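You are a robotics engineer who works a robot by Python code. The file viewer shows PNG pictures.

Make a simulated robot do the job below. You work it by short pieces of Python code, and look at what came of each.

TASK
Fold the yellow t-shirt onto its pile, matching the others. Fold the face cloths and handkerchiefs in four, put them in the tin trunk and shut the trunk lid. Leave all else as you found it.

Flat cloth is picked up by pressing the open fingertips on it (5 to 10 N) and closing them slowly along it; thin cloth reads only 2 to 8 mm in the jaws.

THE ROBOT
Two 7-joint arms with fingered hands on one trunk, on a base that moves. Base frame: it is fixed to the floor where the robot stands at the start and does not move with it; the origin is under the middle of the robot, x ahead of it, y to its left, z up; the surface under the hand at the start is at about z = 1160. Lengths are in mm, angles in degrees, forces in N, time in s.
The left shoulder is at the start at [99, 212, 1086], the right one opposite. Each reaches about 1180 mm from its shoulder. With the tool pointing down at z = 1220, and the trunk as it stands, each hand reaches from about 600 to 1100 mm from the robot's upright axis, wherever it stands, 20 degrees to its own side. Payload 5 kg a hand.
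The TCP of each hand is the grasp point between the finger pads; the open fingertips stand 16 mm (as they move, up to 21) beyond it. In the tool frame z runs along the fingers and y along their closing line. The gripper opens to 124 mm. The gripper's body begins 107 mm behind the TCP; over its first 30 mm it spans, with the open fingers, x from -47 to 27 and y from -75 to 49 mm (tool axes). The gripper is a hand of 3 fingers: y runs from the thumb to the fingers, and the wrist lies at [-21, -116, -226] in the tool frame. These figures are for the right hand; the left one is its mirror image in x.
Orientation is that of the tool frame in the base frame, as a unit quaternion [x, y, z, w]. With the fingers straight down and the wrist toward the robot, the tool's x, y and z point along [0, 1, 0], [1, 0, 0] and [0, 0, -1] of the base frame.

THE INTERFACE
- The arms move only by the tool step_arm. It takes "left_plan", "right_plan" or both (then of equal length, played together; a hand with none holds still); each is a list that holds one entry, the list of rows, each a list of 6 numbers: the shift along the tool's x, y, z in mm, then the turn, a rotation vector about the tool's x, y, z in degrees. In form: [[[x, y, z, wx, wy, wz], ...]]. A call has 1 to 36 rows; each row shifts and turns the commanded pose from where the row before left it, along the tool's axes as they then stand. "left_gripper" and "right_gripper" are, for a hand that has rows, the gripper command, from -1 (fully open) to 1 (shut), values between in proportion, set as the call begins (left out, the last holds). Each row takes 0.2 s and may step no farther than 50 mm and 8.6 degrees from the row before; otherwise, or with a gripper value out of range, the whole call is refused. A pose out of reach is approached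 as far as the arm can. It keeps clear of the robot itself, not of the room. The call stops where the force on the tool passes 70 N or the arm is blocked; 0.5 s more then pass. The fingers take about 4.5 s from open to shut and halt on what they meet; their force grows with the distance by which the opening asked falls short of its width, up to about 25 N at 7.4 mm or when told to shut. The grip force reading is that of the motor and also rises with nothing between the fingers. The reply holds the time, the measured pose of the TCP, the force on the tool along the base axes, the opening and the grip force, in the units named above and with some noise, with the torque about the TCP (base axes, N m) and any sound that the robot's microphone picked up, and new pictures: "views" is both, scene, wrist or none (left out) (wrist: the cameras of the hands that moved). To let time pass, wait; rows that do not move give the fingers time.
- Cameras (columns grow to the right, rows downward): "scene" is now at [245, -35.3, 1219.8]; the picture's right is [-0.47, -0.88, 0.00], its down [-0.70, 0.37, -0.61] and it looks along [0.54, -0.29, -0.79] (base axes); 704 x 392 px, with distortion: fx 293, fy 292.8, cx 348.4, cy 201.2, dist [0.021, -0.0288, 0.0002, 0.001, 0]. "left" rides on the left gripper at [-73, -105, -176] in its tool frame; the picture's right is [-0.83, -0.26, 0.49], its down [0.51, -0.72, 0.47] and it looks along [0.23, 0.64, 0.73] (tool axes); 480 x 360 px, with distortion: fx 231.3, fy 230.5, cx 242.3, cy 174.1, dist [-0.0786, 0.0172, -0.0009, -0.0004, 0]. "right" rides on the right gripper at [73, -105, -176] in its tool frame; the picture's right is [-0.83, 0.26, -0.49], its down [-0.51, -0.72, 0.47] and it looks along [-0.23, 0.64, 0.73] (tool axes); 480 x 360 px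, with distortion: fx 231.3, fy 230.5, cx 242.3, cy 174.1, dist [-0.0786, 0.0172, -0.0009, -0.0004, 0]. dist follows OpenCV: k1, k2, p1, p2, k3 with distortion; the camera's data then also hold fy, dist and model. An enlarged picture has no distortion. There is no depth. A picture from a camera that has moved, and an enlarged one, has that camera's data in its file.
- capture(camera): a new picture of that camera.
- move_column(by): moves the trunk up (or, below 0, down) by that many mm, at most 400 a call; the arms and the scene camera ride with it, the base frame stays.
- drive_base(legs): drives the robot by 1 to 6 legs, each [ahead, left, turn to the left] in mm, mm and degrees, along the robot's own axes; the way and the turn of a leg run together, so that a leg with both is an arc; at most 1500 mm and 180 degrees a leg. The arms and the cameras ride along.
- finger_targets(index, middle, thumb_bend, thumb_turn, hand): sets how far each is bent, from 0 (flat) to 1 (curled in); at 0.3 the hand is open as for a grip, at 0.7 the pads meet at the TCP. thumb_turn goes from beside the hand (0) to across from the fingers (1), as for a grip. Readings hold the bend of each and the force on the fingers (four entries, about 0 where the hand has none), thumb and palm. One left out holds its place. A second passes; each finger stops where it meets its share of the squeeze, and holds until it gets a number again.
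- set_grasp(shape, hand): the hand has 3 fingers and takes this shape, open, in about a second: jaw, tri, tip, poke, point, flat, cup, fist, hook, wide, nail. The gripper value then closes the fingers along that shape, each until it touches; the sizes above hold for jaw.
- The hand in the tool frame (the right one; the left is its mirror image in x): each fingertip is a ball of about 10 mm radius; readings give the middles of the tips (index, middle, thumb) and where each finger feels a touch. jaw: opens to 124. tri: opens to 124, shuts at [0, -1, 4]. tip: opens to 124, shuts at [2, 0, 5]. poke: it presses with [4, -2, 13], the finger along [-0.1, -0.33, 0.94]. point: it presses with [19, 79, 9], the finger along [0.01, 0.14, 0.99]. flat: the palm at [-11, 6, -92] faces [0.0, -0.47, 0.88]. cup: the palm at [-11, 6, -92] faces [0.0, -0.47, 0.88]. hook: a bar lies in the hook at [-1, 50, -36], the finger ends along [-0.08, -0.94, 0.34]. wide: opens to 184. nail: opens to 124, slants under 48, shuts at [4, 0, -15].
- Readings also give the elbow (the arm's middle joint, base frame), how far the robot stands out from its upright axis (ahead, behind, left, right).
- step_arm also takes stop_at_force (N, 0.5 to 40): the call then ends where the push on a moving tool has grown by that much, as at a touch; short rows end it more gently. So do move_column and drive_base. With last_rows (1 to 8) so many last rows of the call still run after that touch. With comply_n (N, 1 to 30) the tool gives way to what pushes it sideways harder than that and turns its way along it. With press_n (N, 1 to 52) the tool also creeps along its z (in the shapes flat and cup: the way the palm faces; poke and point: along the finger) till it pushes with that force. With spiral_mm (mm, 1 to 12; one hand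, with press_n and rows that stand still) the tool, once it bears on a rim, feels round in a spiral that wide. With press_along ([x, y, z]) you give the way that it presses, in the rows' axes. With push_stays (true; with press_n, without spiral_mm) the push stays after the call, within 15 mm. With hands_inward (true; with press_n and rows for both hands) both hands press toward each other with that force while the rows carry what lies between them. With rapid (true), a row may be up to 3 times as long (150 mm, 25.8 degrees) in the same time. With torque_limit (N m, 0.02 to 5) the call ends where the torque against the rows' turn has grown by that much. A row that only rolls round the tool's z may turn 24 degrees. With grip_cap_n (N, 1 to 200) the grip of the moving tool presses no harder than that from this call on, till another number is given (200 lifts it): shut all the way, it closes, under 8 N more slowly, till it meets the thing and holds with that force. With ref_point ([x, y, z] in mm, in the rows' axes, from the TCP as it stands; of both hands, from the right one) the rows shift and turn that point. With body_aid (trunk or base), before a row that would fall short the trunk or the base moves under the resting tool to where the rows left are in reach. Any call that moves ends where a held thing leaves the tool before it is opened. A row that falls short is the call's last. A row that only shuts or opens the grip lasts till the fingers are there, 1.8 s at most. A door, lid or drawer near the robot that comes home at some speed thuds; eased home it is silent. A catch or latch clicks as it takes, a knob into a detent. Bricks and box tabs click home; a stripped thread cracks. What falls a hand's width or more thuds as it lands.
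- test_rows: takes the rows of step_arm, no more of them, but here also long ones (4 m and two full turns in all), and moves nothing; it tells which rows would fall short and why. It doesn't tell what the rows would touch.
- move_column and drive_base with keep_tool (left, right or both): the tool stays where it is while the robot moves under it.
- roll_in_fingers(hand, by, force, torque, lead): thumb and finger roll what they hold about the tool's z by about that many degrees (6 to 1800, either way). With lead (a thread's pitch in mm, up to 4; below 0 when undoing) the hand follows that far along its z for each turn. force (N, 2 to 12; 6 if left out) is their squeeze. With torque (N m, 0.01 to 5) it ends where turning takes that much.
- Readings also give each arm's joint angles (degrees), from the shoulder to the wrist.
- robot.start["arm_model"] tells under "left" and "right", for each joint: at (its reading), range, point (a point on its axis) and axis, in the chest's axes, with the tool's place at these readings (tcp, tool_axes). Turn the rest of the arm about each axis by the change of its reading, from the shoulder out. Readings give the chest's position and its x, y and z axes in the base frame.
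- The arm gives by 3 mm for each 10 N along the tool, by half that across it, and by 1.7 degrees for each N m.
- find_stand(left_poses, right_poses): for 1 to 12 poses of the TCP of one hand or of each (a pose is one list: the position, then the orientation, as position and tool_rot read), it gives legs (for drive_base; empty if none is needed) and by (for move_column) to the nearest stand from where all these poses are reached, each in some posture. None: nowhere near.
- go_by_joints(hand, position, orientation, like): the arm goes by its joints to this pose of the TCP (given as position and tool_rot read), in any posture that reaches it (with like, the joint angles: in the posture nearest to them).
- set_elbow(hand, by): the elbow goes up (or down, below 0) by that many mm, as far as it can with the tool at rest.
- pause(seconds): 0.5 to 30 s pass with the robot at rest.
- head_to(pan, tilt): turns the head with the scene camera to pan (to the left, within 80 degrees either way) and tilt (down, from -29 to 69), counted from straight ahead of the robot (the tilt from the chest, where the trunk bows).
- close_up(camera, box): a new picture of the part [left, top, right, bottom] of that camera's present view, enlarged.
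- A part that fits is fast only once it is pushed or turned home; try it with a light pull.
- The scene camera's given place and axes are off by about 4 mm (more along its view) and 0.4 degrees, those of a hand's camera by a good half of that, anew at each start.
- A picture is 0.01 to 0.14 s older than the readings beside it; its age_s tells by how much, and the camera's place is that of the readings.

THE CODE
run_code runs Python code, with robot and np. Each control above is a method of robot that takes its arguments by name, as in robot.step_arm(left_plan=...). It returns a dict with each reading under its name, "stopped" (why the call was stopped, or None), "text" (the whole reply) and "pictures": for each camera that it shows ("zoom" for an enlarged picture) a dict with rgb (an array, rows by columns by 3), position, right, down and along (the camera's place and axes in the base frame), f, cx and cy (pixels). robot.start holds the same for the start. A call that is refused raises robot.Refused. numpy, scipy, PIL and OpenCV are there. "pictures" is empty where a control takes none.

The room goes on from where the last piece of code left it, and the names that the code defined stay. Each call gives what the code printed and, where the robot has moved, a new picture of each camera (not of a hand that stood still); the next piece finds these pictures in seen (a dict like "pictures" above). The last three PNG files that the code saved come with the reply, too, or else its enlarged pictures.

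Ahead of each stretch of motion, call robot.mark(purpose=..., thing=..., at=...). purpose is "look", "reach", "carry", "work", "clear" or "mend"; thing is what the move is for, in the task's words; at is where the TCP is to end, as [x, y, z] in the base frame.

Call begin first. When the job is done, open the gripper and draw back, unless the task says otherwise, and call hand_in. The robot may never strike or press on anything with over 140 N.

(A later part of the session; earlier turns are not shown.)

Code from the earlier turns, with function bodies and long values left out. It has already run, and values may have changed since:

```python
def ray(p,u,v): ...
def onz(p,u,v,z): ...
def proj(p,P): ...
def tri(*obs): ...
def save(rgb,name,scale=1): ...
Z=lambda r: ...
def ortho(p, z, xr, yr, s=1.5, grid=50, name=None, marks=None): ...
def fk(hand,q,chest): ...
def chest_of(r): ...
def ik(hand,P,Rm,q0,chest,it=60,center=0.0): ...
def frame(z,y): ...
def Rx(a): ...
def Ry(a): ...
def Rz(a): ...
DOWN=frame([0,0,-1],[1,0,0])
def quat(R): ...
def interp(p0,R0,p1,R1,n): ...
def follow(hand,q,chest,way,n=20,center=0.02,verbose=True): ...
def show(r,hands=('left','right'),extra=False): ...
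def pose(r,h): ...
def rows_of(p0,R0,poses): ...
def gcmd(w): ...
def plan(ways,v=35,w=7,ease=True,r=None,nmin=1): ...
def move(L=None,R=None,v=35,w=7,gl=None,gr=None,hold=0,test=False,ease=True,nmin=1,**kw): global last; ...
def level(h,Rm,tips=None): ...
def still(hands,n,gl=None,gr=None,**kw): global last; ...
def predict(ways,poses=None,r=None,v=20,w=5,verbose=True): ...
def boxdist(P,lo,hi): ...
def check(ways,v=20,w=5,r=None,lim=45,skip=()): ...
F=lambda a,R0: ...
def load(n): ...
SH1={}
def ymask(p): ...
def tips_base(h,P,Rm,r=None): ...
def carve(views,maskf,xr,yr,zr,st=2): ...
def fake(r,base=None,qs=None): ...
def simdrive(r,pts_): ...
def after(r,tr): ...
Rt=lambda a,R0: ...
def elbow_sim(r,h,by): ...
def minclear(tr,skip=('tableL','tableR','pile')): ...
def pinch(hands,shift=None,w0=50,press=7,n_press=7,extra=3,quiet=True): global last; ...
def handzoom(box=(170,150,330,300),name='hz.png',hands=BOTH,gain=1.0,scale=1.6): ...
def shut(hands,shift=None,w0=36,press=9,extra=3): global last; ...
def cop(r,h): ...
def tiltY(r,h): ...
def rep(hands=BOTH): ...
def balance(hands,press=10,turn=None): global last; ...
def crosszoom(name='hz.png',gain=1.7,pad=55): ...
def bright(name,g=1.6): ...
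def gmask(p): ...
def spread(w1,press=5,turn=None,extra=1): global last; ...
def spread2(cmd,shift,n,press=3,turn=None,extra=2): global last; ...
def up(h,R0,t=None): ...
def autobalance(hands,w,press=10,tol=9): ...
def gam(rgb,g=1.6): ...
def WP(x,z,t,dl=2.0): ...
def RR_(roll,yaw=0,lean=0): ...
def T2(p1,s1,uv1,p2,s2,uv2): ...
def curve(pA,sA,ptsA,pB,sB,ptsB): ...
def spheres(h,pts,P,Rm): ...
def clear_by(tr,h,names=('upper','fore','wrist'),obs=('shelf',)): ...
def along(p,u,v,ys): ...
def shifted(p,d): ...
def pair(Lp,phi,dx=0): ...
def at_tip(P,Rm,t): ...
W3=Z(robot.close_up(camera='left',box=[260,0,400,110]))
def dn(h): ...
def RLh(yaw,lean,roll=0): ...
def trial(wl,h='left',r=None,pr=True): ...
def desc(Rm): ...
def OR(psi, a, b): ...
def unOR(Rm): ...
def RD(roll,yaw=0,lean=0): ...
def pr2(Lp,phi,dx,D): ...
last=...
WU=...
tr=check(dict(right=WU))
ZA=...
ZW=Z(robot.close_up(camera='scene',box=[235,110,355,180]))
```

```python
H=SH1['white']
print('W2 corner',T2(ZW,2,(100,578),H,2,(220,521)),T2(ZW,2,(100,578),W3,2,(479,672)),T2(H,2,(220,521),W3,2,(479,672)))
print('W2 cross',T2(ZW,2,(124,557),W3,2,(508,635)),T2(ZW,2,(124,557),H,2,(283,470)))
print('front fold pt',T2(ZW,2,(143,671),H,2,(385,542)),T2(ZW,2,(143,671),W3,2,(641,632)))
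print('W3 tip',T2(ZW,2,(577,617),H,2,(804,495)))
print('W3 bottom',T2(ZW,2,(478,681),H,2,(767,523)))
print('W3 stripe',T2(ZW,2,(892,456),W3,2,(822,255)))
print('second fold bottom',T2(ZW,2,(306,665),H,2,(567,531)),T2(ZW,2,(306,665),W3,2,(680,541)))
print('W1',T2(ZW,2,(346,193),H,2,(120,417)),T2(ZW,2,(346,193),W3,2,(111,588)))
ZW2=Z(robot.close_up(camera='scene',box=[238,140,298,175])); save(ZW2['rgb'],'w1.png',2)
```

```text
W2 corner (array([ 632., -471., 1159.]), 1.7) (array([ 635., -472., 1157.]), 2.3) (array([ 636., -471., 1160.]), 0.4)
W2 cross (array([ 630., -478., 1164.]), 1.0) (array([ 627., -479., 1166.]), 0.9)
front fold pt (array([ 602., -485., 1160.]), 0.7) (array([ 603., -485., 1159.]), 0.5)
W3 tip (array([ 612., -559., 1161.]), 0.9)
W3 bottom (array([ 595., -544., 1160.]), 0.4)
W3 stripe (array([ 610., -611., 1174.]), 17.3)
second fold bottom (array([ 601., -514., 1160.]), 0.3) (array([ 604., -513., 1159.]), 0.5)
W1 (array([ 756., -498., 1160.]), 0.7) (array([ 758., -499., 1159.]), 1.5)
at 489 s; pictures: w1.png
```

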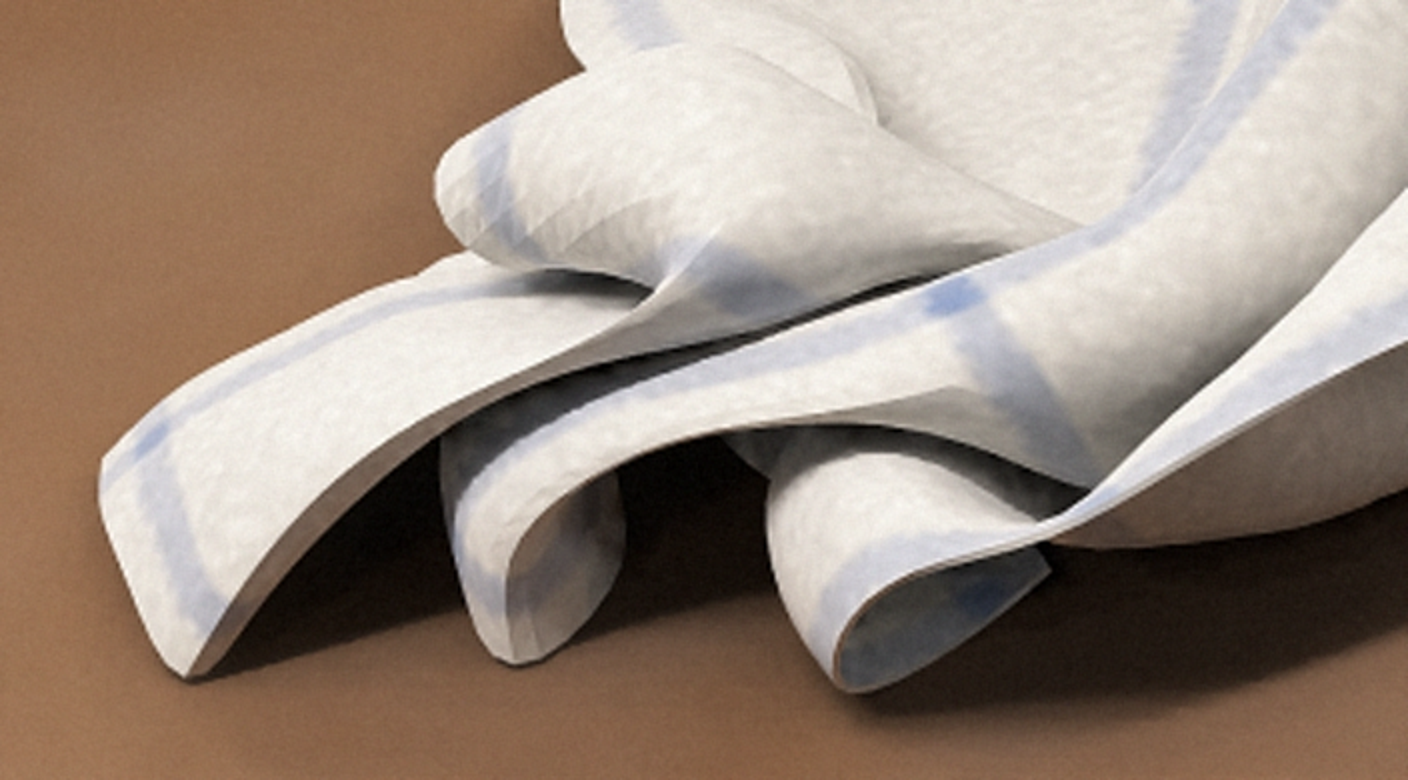

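```python
E1=curve(W3,2,[(111,588),(180,585),(250,575),(310,545),(370,505),(430,482)],H,2,[(120,417),(180,432),(230,445),(290,400),(350,368),(410,348),(440,350)])
for uv in ((346,193),(500,170),(657,148),(780,140)): print('back',onz(ZW,uv[0]/2,uv[1]/2,1160).round())
print('cross',T2(ZW,2,(662,311),W3,2,(350,408)),T2(ZW,2,(657,157),W3,2,(175,436)),T2(ZW,2,(367,312),W3,2,(288,533)))
yS=-980
WR=[((456,-880,946),RR_(6,-58,2)),((485,-962,929),RR_(1,-84,0)),((520,yS,917),DOWN),((555,yS,915),DOWN),((597,yS,895),DOWN),((632,yS,874),DOWN),((660,yS,859),DOWN),((679,yS,853),DOWN)]
WL=[((456,-500,1005),OR(25,2,28)),((462,-450,1100),OR(-25,-5,14)),((466,-440,1195),OR(-62,-5,4)),((515,-460,1252),OR(-78,0,0)),((585,-490,1264),OR(-86,6,0)),((650,-518,1256),OR(-90,12,0)),((698,-534,1232),OR(-90,15,0)),((720,-538,1206),OR(-90,16,0))]
tr=check(dict(left=WL,right=WR))
for h in tr: print(h,[t[0].round().astype(int).tolist() for t in tr[h][::5]])
ps=move(L=WL,R=WR,v=[30,30,26,22,20,18,16,12],w=7,test=True)
```

```text
(111, 588) [ 760. -500. 1159.] 0.1
(180, 585) [ 735. -500. 1160.] 0.1
(250, 575) [ 713. -503. 1161.] 0.0
(310, 545) [ 693. -506. 1169.] 0.0
(370, 505) [ 676. -512. 1175.] 0.0
(430, 482) [ 661. -515. 1179.] 0.1
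back [ 754. -499. 1160.]
back [ 761. -530. 1160.]
back [ 768. -562. 1160.]
back [ 769. -588. 1160.]
cross (array([ 709., -567., 1160.]), 1.0) (array([ 767., -562., 1160.]), 1.2) (array([ 702., -512., 1166.]), 1.0)
left 42 rows; end q [ 98.  48. -77. 100. 103. -63. -47.] elb [ 376. -109. 1347.] err 36.4 minmargin J4 1 | near: {'shelf': (-7, 'knuckle', 17), 'wall': (24, 'fingers', 41)}
right 42 rows; end q [ 40.  56. -46. 106.  33. -59.  46.] elb [  199. -1250.  1121.] err 0.0 minmargin J4 4 | near: {'wall': (15, 'knuckle', 41), 'lid': (-5, 'knuckle', 41), 'trF': (12, 'thumbtip', 32), 'trB': (0, 'knuckle', 41)}
  arm-arm (178, 'thumbtip', 'knuckle', 0)
left [[38, 52, -55, 143, 26, -95, 136], [52, 66, -66, 143, 30, -78, 120], [73, 76, -82, 143, 38, -60, 97], [86, 82, -86, 143, 59, -48, 59], [93, 82, -83, 138, 88, -50, 19], [99, 77, -77, 131, 109, -61, -12], [102, 64, -74, 119, 113, -70, -29], [102, 54, -75, 108, 109, -69, -40], [99, 48, -77, 100, 103, -64, -46]]
right [[38, 72, -55, 137, 50, -35, 8], [29, 77, -48, 140, 32, -41, 36], [26, 79, -45, 140, 26, -48, 52], [26, 79, -43, 137, 27, -56, 61], [27, 77, -43, 134, 28, -59, 63], [29, 74, -43, 131, 30, -61, 62], [33, 69, -43, 124, 32, -62, 56], [36, 62, -45, 115, 32, -61, 51], [40, 57, -46, 107, 33, -59, 47]]
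37 rows; left hand would fall short: row 2, 3, 4, 5, 6, 7, 8, 9, 10, 11, 12, 13, 14 (row 2: joint 4 at its end (1 is at the shoulder); short by 11.0 mm and 5.0 degrees; another posture of the arm reaches the last pose; with body_aid the robot looks for a place from which the rows are in reach)
left fingertips at the last pose, as now bent (base frame): [[714.0, -564.0, 1199.0], [737.0, -564.0, 1205.0], [721.0, -513.0, 1203.0]]
right fingertips at the last pose, as now bent (base frame): [[685.0, -974.0, 848.0], [685.0, -998.0, 847.0], [660.0, -985.0, 849.0]]
at 489 s; pictures: scene
```

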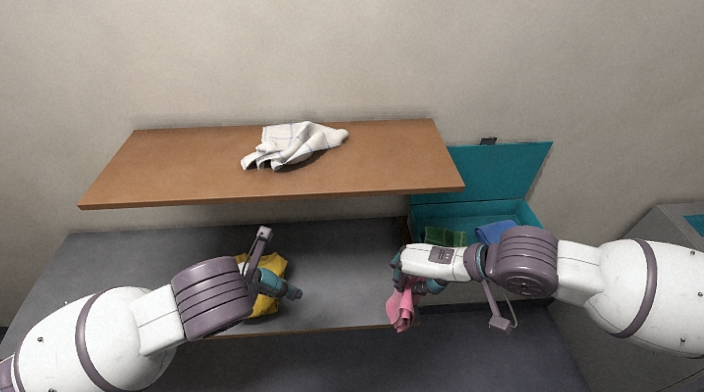

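```python
WR[-1]=((676,yS,853),DOWN)
WL=[((470,-490,965),OR(30,2,30)),((475,-440,975),OR(0,-6,22)),((466,-400,1000),OR(-28,-10,16)),((452,-380,1045),OR(-50,-10,14)),((445,-375,1105),OR(-68,-9,12)),((448,-380,1170),OR(-78,-7,10)),((468,-400,1225),OR(-84,-4,7)),((520,-435,1256),OR(-88,0,4))]
tr=check(dict(left=WL,right=WR))
for h in tr: print(h,[t[0].round().astype(int).tolist() for t in tr[h][::5]])
ps=move(L=WL,R=WR,v=[30,30,26,26,28,28,28,24],w=7.5,test=True)
for h in ps: print(h,[round(np.linalg.norm(b[0]-a_[0])) for a_,b in zip(ps[h][:-1],ps[h][1:])])
```

```text
left 37 rows; end q [ 78.  64. -46. 118. 116. -81. -35.] elb [ 248.  -22. 1290.] err 6.9 minmargin J4 1 | near: {'shelf': (11, 'hand', 21)}
right 37 rows; end q [ 40.  57. -46. 106.  33. -59.  46.] elb [  197. -1251.  1121.] err 0.0 minmargin J4 4 | near: {'wall': (18, 'knuckle', 36), 'lid': (-2, 'knuckle', 36), 'trF': (12, 'thumbtip', 25), 'trB': (3, 'knuckle', 36)}
  arm-arm (179, 'thumbtip', 'knuckle', 0)
left [[37, 52, -54, 143, 26, -94, 136], [41, 65, -56, 142, 29, -75, 114], [44, 75, -57, 139, 39, -56, 86], [49, 81, -59, 134, 61, -42, 46], [52, 86, -58, 129, 97, -39, -4], [57, 86, -53, 126, 120, -54, -37], [66, 80, -46, 124, 124, -70, -40], [77, 66, -45, 119, 117, -81, -35]]
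right [[37, 72, -55, 137, 50, -35, 8], [28, 78, -48, 140, 31, -42, 39], [26, 79, -44, 138, 27, -54, 59], [27, 76, -43, 133, 28, -60, 63], [30, 72, -43, 129, 31, -61, 60], [34, 66, -44, 121, 32, -62, 54], [38, 60, -45, 111, 32, -60, 49], [40, 57, -46, 107, 33, -59, 47]]
26 rows; every row is in reach
left fingertips at the last pose, as now bent (base frame): [[514.0, -462.0, 1254.0], [538.0, -461.0, 1253.0], [520.0, -410.0, 1251.0]]
right fingertips at the last pose, as now bent (base frame): [[682.0, -974.0, 848.0], [681.0, -998.0, 847.0], [657.0, -985.0, 849.0]]
left [12, 16, 15, 14, 13, 13, 13, 12, 13, 13, 14, 14, 17, 19, 22, 26, 27, 29, 28, 29, 29, 23, 25, 19, 9]
right [16, 21, 21, 21, 25, 26, 22, 15, 12, 12, 11, 11, 11, 13, 16, 21, 20, 18, 17, 16, 14, 8, 7, 3, 1]
at 489 s; pictures: scene
```

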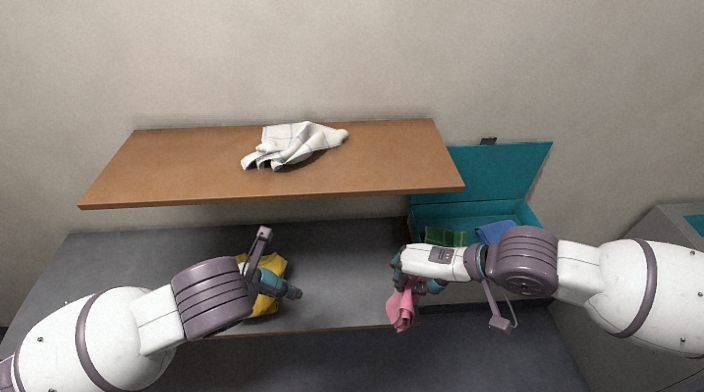

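```python
WL=[((470,-490,965),OR(30,2,30)),((468,-440,975),OR(0,-5,22)),((452,-400,1000),OR(-28,-7,16)),((438,-380,1045),OR(-50,-7,14)),((436,-375,1105),OR(-68,-7,12)),((444,-380,1170),OR(-78,-6,10)),((468,-400,1225),OR(-84,-4,7)),((520,-435,1256),OR(-88,0,4))]
tr=check(dict(left=WL,right=WR)); c=minclear(dict(left=tr['left'])); print(c)
ps=move(L=WL,R=WR,v=[30,30,26,26,28,28,28,24],w=7.5,test=True)
if c>18:
    robot.mark(purpose='carry',thing='pink face cloth',at=[676,yS,853])
    move(L=WL,R=WR,v=[30,30,26,26,28,28,28,24],w=7.5,hold=2); show(last)
    ZA=Z(robot.close_up(camera='scene',box=[400,170,570,300])); save(gam(ZA['rgb'],0.6),'c.png',1.5)
    handzoom(box=(120,130,360,340),hands=('right',))
```

```text
left 37 rows; end q [ 77.  64. -45. 118. 116. -81. -35.] elb [ 249.  -22. 1288.] err 6.6 minmargin J4 1 | near: {'shelf': (29, 'hand', 21)}
right 37 rows; end q [ 40.  57. -46. 106.  33. -59.  46.] elb [  197. -1251.  1121.] err 0.0 minmargin J4 4 | near: {'wall': (18, 'knuckle', 36), 'lid': (-2, 'knuckle', 36), 'trF': (12, 'thumbtip', 25), 'trB': (3, 'knuckle', 36)}
  arm-arm (179, 'thumbtip', 'knuckle', 0)
29.341800594826417
26 rows; every row is in reach
left fingertips at the last pose, as now bent (base frame): [[513.0, -461.0, 1254.0], [537.0, -461.0, 1253.0], [520.0, -410.0, 1251.0]]
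right fingertips at the last pose, as now bent (base frame): [[682.0, -974.0, 847.0], [682.0, -998.0, 846.0], [657.0, -985.0, 849.0]]
t 495.1 stopped: None
  left pos [519.7, -435.8, 1255.7] F [0.3, 0.3, -0.1] w 31.7 gf 0.0 ff [0.0, 0.0, 0.0, 0.0, 0.0, 0.1]
     q [76.4, 63.6, -43.9, 118.0, 115.3, -82.2, -34.5] elb [253.0, -24.9, 1281.9] tips [[-7.8, 24.4, 3.6], [15.4, 24.4, 4.8], [0.2, -24.9, 3.3]]
  right pos [674.3, -981.8, 852.8] F [0.0, 0.3, -0.4] w 0.0 gf 15.8 ff [0.0, 0.1, 0.0, 0.1, 0.1, 0.1]
     q [40.5, 57.1, -46.8, 106.6, 32.5, -59.3, 47.0] elb [198.1, -1253.0, 1124.0] tips [[7.2, 5.5, 5.5], [-15.6, 8.2, 5.7], [-5.2, -18.1, 2.5]]
   left_mean force : [0.39, 0.03, -0.15]
   right_mean force : [-0.17, 0.38, -0.44]
   left joints allow a turn about the tool's z of : [150.0, -190.0]
   right joints allow a turn about the tool's z of : [80.0, -210.0]
   stops so far : 2
at 495 s; pictures: scene, right, left, c.png, hz.png
```

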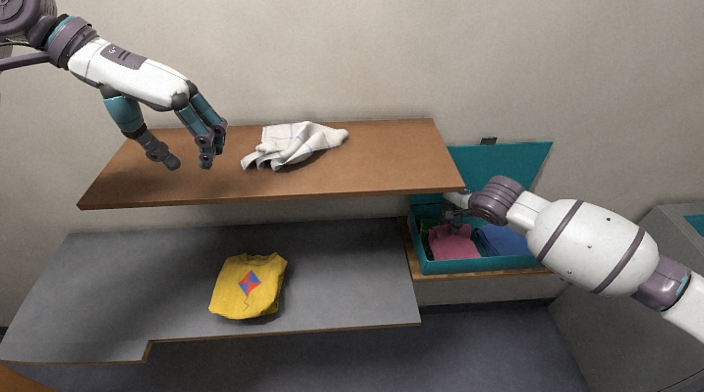

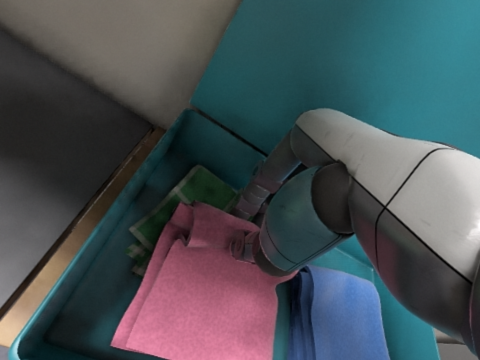

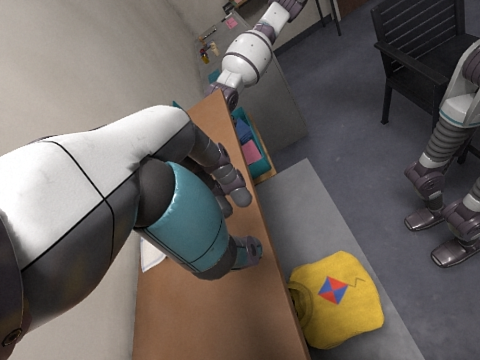

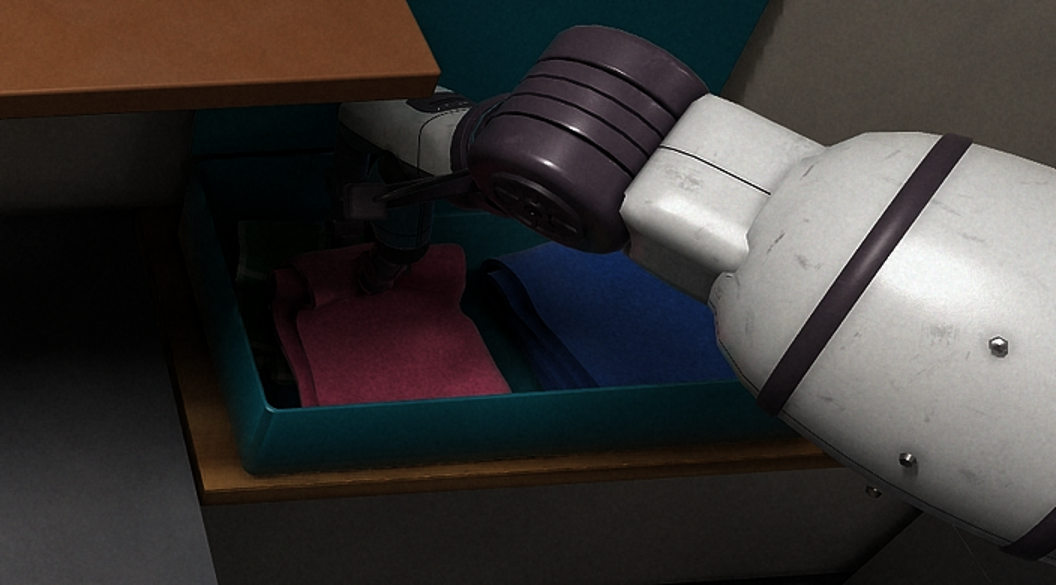

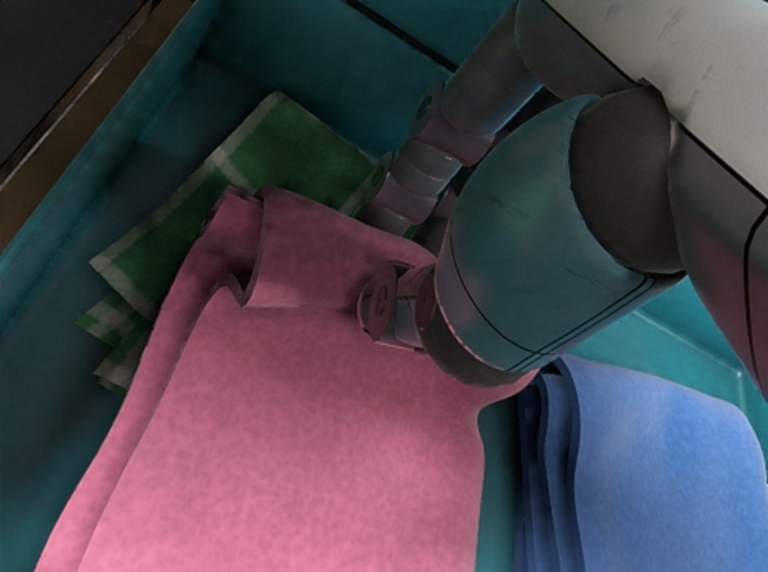

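```python
SR=seen['right']
for nm,uv,z in (('g far-left',(207,166),815),('g near-left',(128,226),815),('g2',(124,248),812),('g3',(130,268),810),('g far',(238,188),815),('p near-left',(110,345),835),('p near-left hi',(110,345),860),('p right',(277,330),830),('rim LF',(5,345),876),('rim LB',(187,107),876),('floor LB',(165,190),808)):
    print(nm,onz(SR,*uv,z).round())
ZR=Z(robot.close_up(camera='right',box=[0,90,360,360])); save(gam(ZR['rgb'],0.6),'a.png',2.2)
ZL=Z(robot.close_up(camera='left',box=[215,100,295,190])); save(gam(ZL['rgb'],0.6),'b.png',2)
save(gam(ZA['rgb'],0.35),'c.png',1.8)
```

```text
g far-left [ 740. -933.  815.]
g near-left [ 638. -895.  815.]
g2 [ 621. -902.  812.]
g3 [ 609. -915.  810.]
g far [ 735. -978.  815.]
p near-left [ 558. -927.  835.]
p near-left hi [ 560. -924.  860.]
p right [  606. -1055.   830.]
rim LF [ 549. -882.  876.]
rim LB [ 740. -884.  876.]
floor LB [ 690. -906.  808.]
at 495 s; pictures: a.png, b.png, c.png
```

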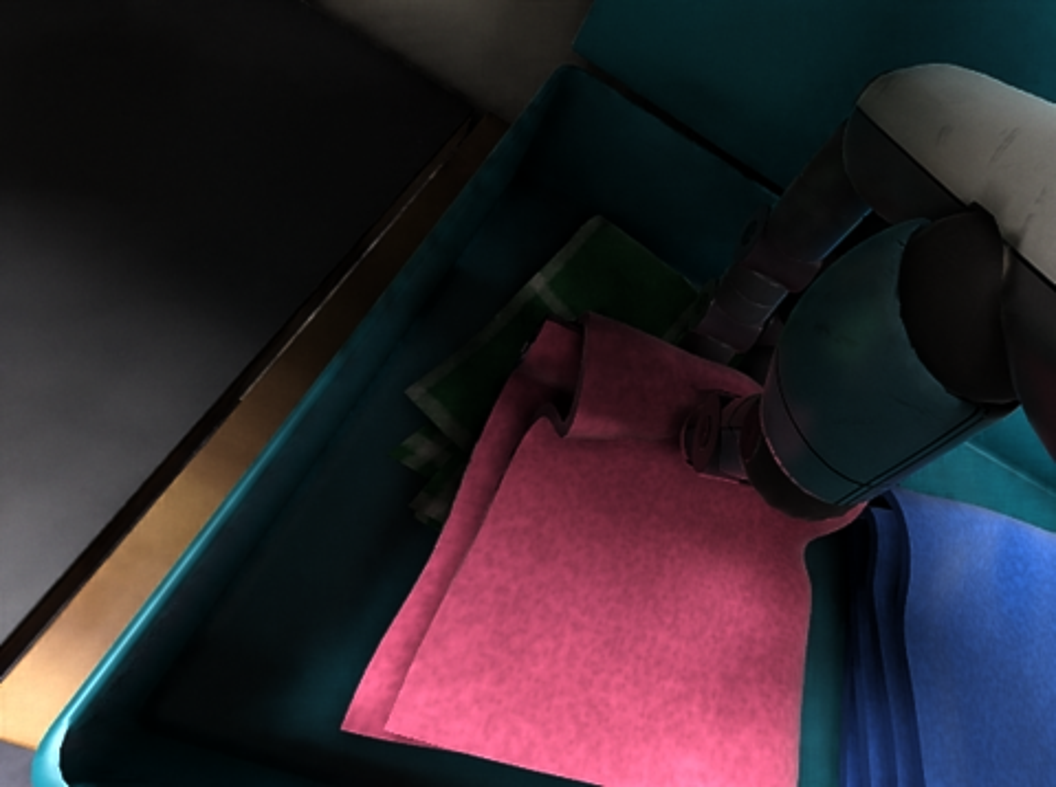

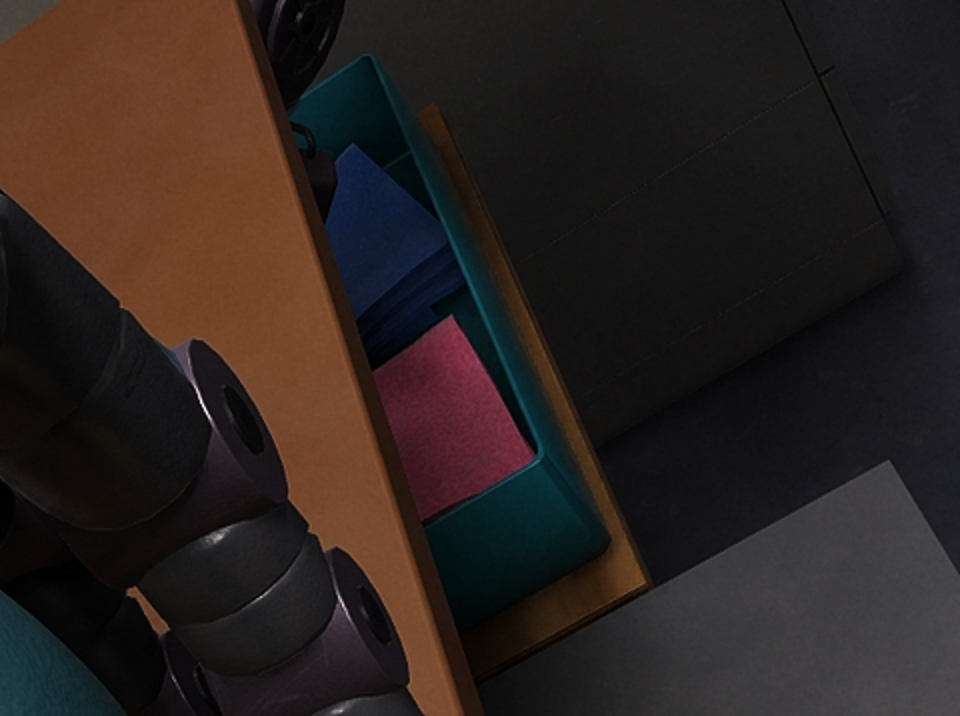

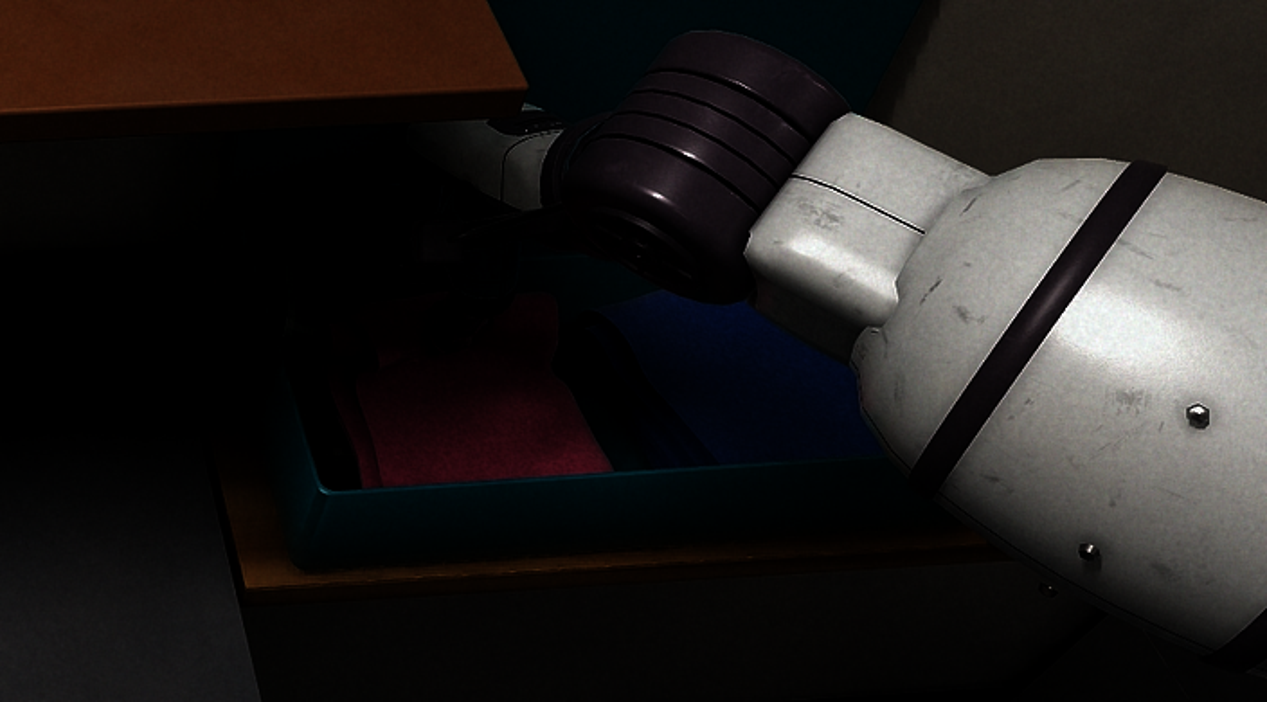

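```python
robot.mark(purpose='clear',thing='pink face cloth',at=[630,-985,905])
WL=[((585,-485,1262),OR(-89,6,2))]
move(L=WL,R=[((664,-982,856),F(-7,DOWN))],v=14,w=4,gr=gcmd(30),gl=gcmd(36),grip_cap_n=200,nmin=7); show(last,['right'])
WL=[((650,-518,1254),OR(-90,12,0)),((718,-538,1208),OR(-90,16,0))]
WR=[((660,-983,885),F(-4,DOWN)),((590,-990,930),DOWN)]
tr=check(dict(left=WL,right=WR))
robot.mark(purpose='reach',thing='white handkerchief',at=[718,-538,1208])
move(L=WL,R=WR,v=[18,16],w=5,hold=2); show(last)
ZA=Z(robot.close_up(camera='scene',box=[400,170,570,300])); save(gam(ZA['rgb'],1.3),'c.png',1.5)
ZL=Z(robot.close_up(camera='left',box=[130,130,370,340])); save(ZL['rgb'],'b.png',2)
```

```text
t 496.9 stopped: None
  right pos [664.7, -982.2, 855.6] F [0.5, 0.3, -0.7] w 29.9 gf 0.0 ff [0.0, 0.0, 0.1, 0.1, 0.0, 0.0]
     q [43.2, 56.5, -47.6, 104.9, 40.0, -64.4, 43.0] elb [210.1, -1249.8, 1129.8] tips [[9.0, 25.0, 5.3], [-15.8, 25.2, 5.9], [0.2, -25.8, 4.2]]
   left joints allow a turn about the tool's z of : [150.0, -190.0]
   right joints allow a turn about the tool's z of : [130.0, -200.0]
   stops so far : 2
left 9 rows; end q [ 81.  43. -53. 100.  92. -77. -45.] elb [ 386. -138. 1254.] err 0.0 minmargin J4 32 | near: {'shelf': (32, 'fingers', 8), 'wall': (26, 'fingers', 8)}
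right 9 rows; end q [ 36.  69. -43. 123.  36. -62.  54.] elb [  145. -1305.  1196.] err 0.0 minmargin J4 21 | near: {'shelf': (21, 'cam', 6), 'wall': (25, 'knuckle', 0), 'lid': (5, 'knuckle', 0), 'trF': (41, 'thumbtip', 6), 'trB': (9, 'knuckle', 0)}
  arm-arm (362, 'knuckle', 'cam', 5)
t 499.6 stopped: None
  left pos [718.1, -538.3, 1208.1] F [-0.1, 0.1, 0.2] w 36.9 gf 0.0 ff [0.1, 0.0, 0.0, 0.0, 0.0, 0.1]
     q [81.5, 42.5, -52.9, 99.7, 91.8, -77.0, -45.0] elb [385.9, -138.9, 1253.2] tips [[-8.0, 27.0, 4.4], [16.2, 28.0, 5.3], [-0.8, -28.7, 3.4]]
  right pos [589.7, -989.4, 930.3] F [0.1, 0.4, -0.3] w 29.9 gf 0.1 ff [0.0, 0.0, 0.1, 0.1, 0.0, 0.0]
     q [36.9, 69.2, -43.6, 122.8, 36.3, -62.8, 54.2] elb [146.1, -1304.9, 1196.9] tips [[9.0, 25.0, 5.3], [-15.8, 25.2, 5.9], [0.2, -25.8, 4.2]]
   left_mean force : [-0.04, 0.11, 0.15]
   right_mean force : [-0.01, 0.44, -0.31]
   left joints allow a turn about the tool's z of : [140.0, -190.0]
   right joints allow a turn about the tool's z of : [110.0, -220.0]
   stops so far : 2
at 500 s; pictures: scene, right, left, c.png, b.png
```

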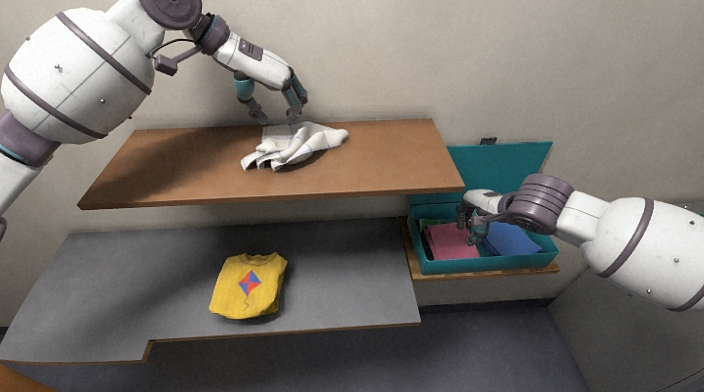

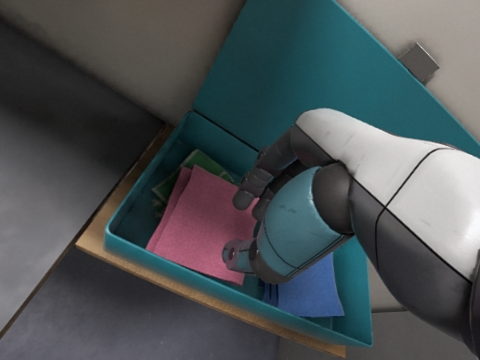

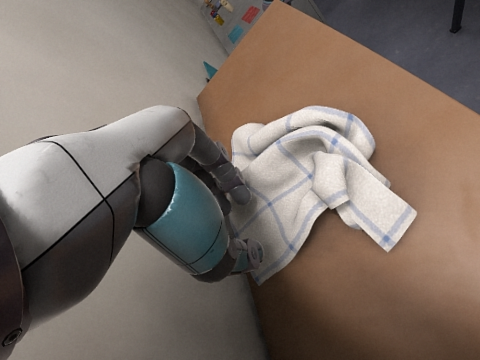

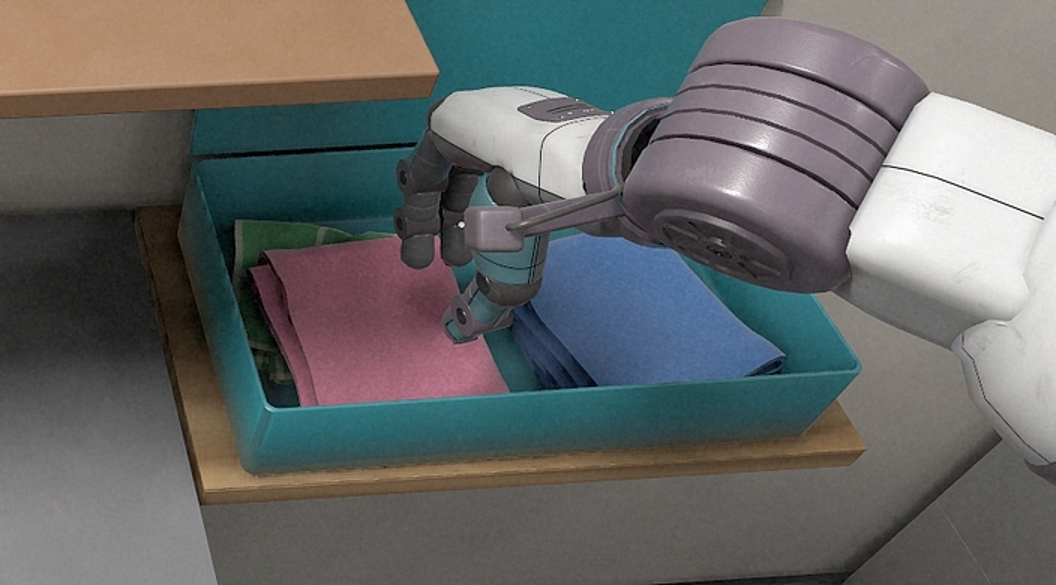

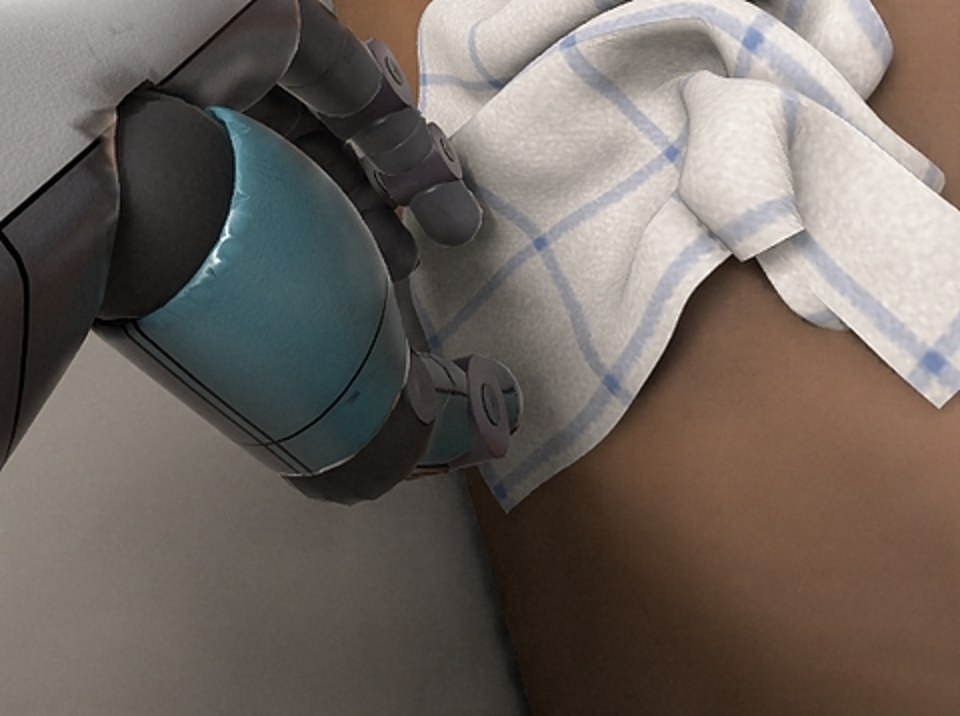

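```python
for nm,uv in (('W1',(507,512)),('e1',(545,482)),('e2',(590,452)),('cross',(541,243)),('backcross',(430,345)),('wall1',(468,480)),('wall2',(500,600)),('wall3',(522,700))):
    print(nm,onz(ZL,uv[0]/2,uv[1]/2,1160).round(),onz(ZL,uv[0]/2,uv[1]/2,1164).round())
print('cross tri',T2(ZL,2,(541,243),W3,2,(350,408)),T2(ZL,2,(507,512),W3,2,(111,588)))
p,Rm=pose(last,'left')
for t in last['left_fingertips']: print((p+Rm@np.array(t)).round(1))
ZB=Z(robot.close_up(camera='right',box=[130,130,290,290])); save(gam(ZB['rgb'],1.5),'a.png',2)
```

```text
W1 [ 758. -497. 1160.] [ 755. -496. 1164.]
e1 [ 740. -499. 1160.] [ 738. -498. 1164.]
e2 [ 722. -500. 1160.] [ 719. -498. 1164.]
cross [ 709. -568. 1160.] [ 707. -565. 1164.]
backcross [ 770. -563. 1160.] [ 767. -560. 1164.]
wall1 [ 770. -512. 1160.] [ 766. -511. 1164.]
wall2 [ 770. -477. 1160.] [ 767. -476. 1164.]
wall3 [ 772. -452. 1160.] [ 769. -452. 1164.]
cross tri (array([ 709., -567., 1161.]), 0.2) (array([ 755., -496., 1164.]), 0.2)
[ 711.5 -565.3 1201.7]
[ 735.  -566.4 1207.5]
[ 718.4 -509.6 1204.6]
at 500 s; pictures: a.png
```

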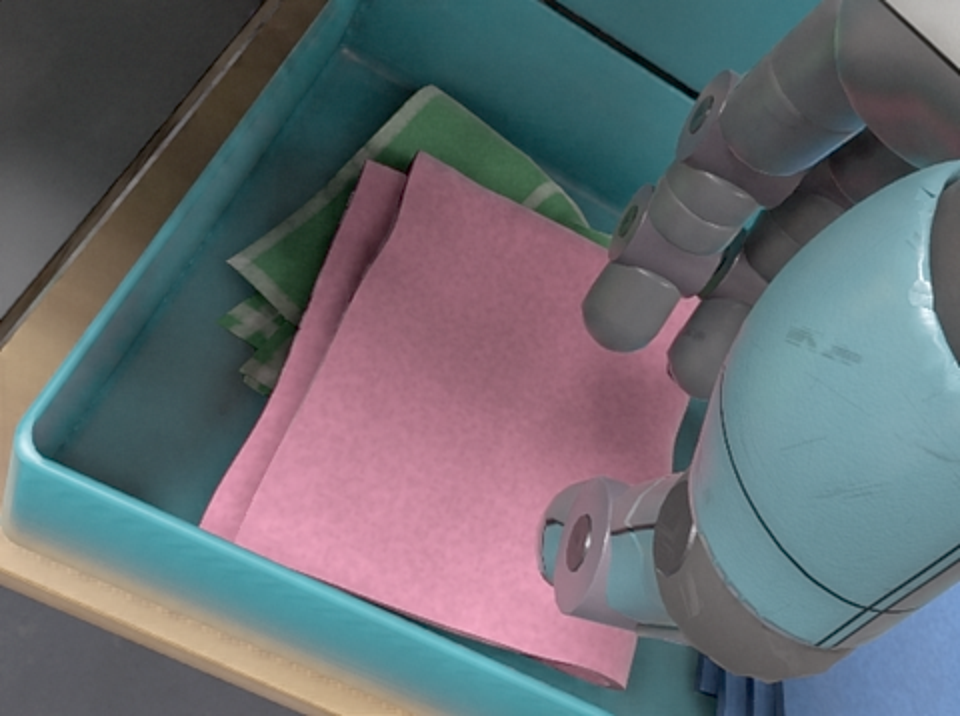

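```python
Rw=OR(-82,8,1.5)
W=[((729,-538,1186),Rw)]
tr=check(dict(left=W))
for t in last['left_fingertips']: print((np.array(W[0][0])+Rw@np.array(t)).round(1))
robot.mark(purpose='reach',thing='white handkerchief',at=[729,-538,1177])
move(L=W,v=9,w=4); show(last,['left'])
still(['left'],8,press_n=9); rep(['left']); show(last,['left'])
handzoom(hands=('left',))
ZW3=Z(robot.close_up(camera='scene',box=[235,90,355,180])); save(ZW3['rgb'],'w1.png',1.6)
```

```text
left 4 rows; end q [ 80.  41. -53.  95.  93. -77. -38.] elb [ 390. -146. 1244.] err 0.0 minmargin J6 38 | near: {'shelf': (10, 'fingers', 3), 'wall': (8, 'flange', 3)}
  arm-arm (376, 'knuckle', 'cam', 0)
[ 725.4 -566.  1181.8]
[ 749.4 -563.6 1184.2]
[ 724.8 -509.8 1181.2]
t 500.9 stopped: None
  left pos [728.2, -537.9, 1186.3] F [0.0, 0.4, -0.2] w 36.9 gf 0.1 ff [0.0, 0.1, 0.0, 0.1, 0.0, 0.1]
     q [80.2, 41.4, -53.1, 95.9, 92.3, -76.4, -37.1] elb [389.0, -146.2, 1243.0] tips [[-8.0, 27.0, 4.4], [16.2, 28.0, 5.3], [-0.8, -28.7, 3.4]]
   left joints allow a turn about the tool's z of : [140.0, -190.0]
   stops so far : 2
[('left', 'cop', [-4.2, -32.1, 8.2], 'tilt 2.20', 'z', 1179.6, 'ff', [0.1, 0.0, 0.0, 0.1, 8.1])]
t 502.8 stopped: None
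  left pos [729.1, -538.3, 1179.6] F [-1.0, 0.7, 8.1] w 35.9 gf 0.2 ff [0.1, 0.0, 0.0, 0.1, 8.1, 0.0]
     q [79.9, 41.3, -53.4, 95.7, 91.7, -76.3, -37.3] elb [389.1, -146.9, 1240.0] tips [[-8.0, 27.0, 4.4], [16.2, 28.0, 5.3], [0.1, -28.9, 3.9]]
   left_mean force : [-0.9, 0.71, 6.77]
   left_touch : [None, None, [-5.0, -33.1, 15.9]]
   right_mean force : [0.16, 0.43, -0.24]
   left joints allow a turn about the tool's z of : [140.0, -190.0]
   stops so far : 2
at 503 s; pictures: scene, left, hz.png, w1.png
```

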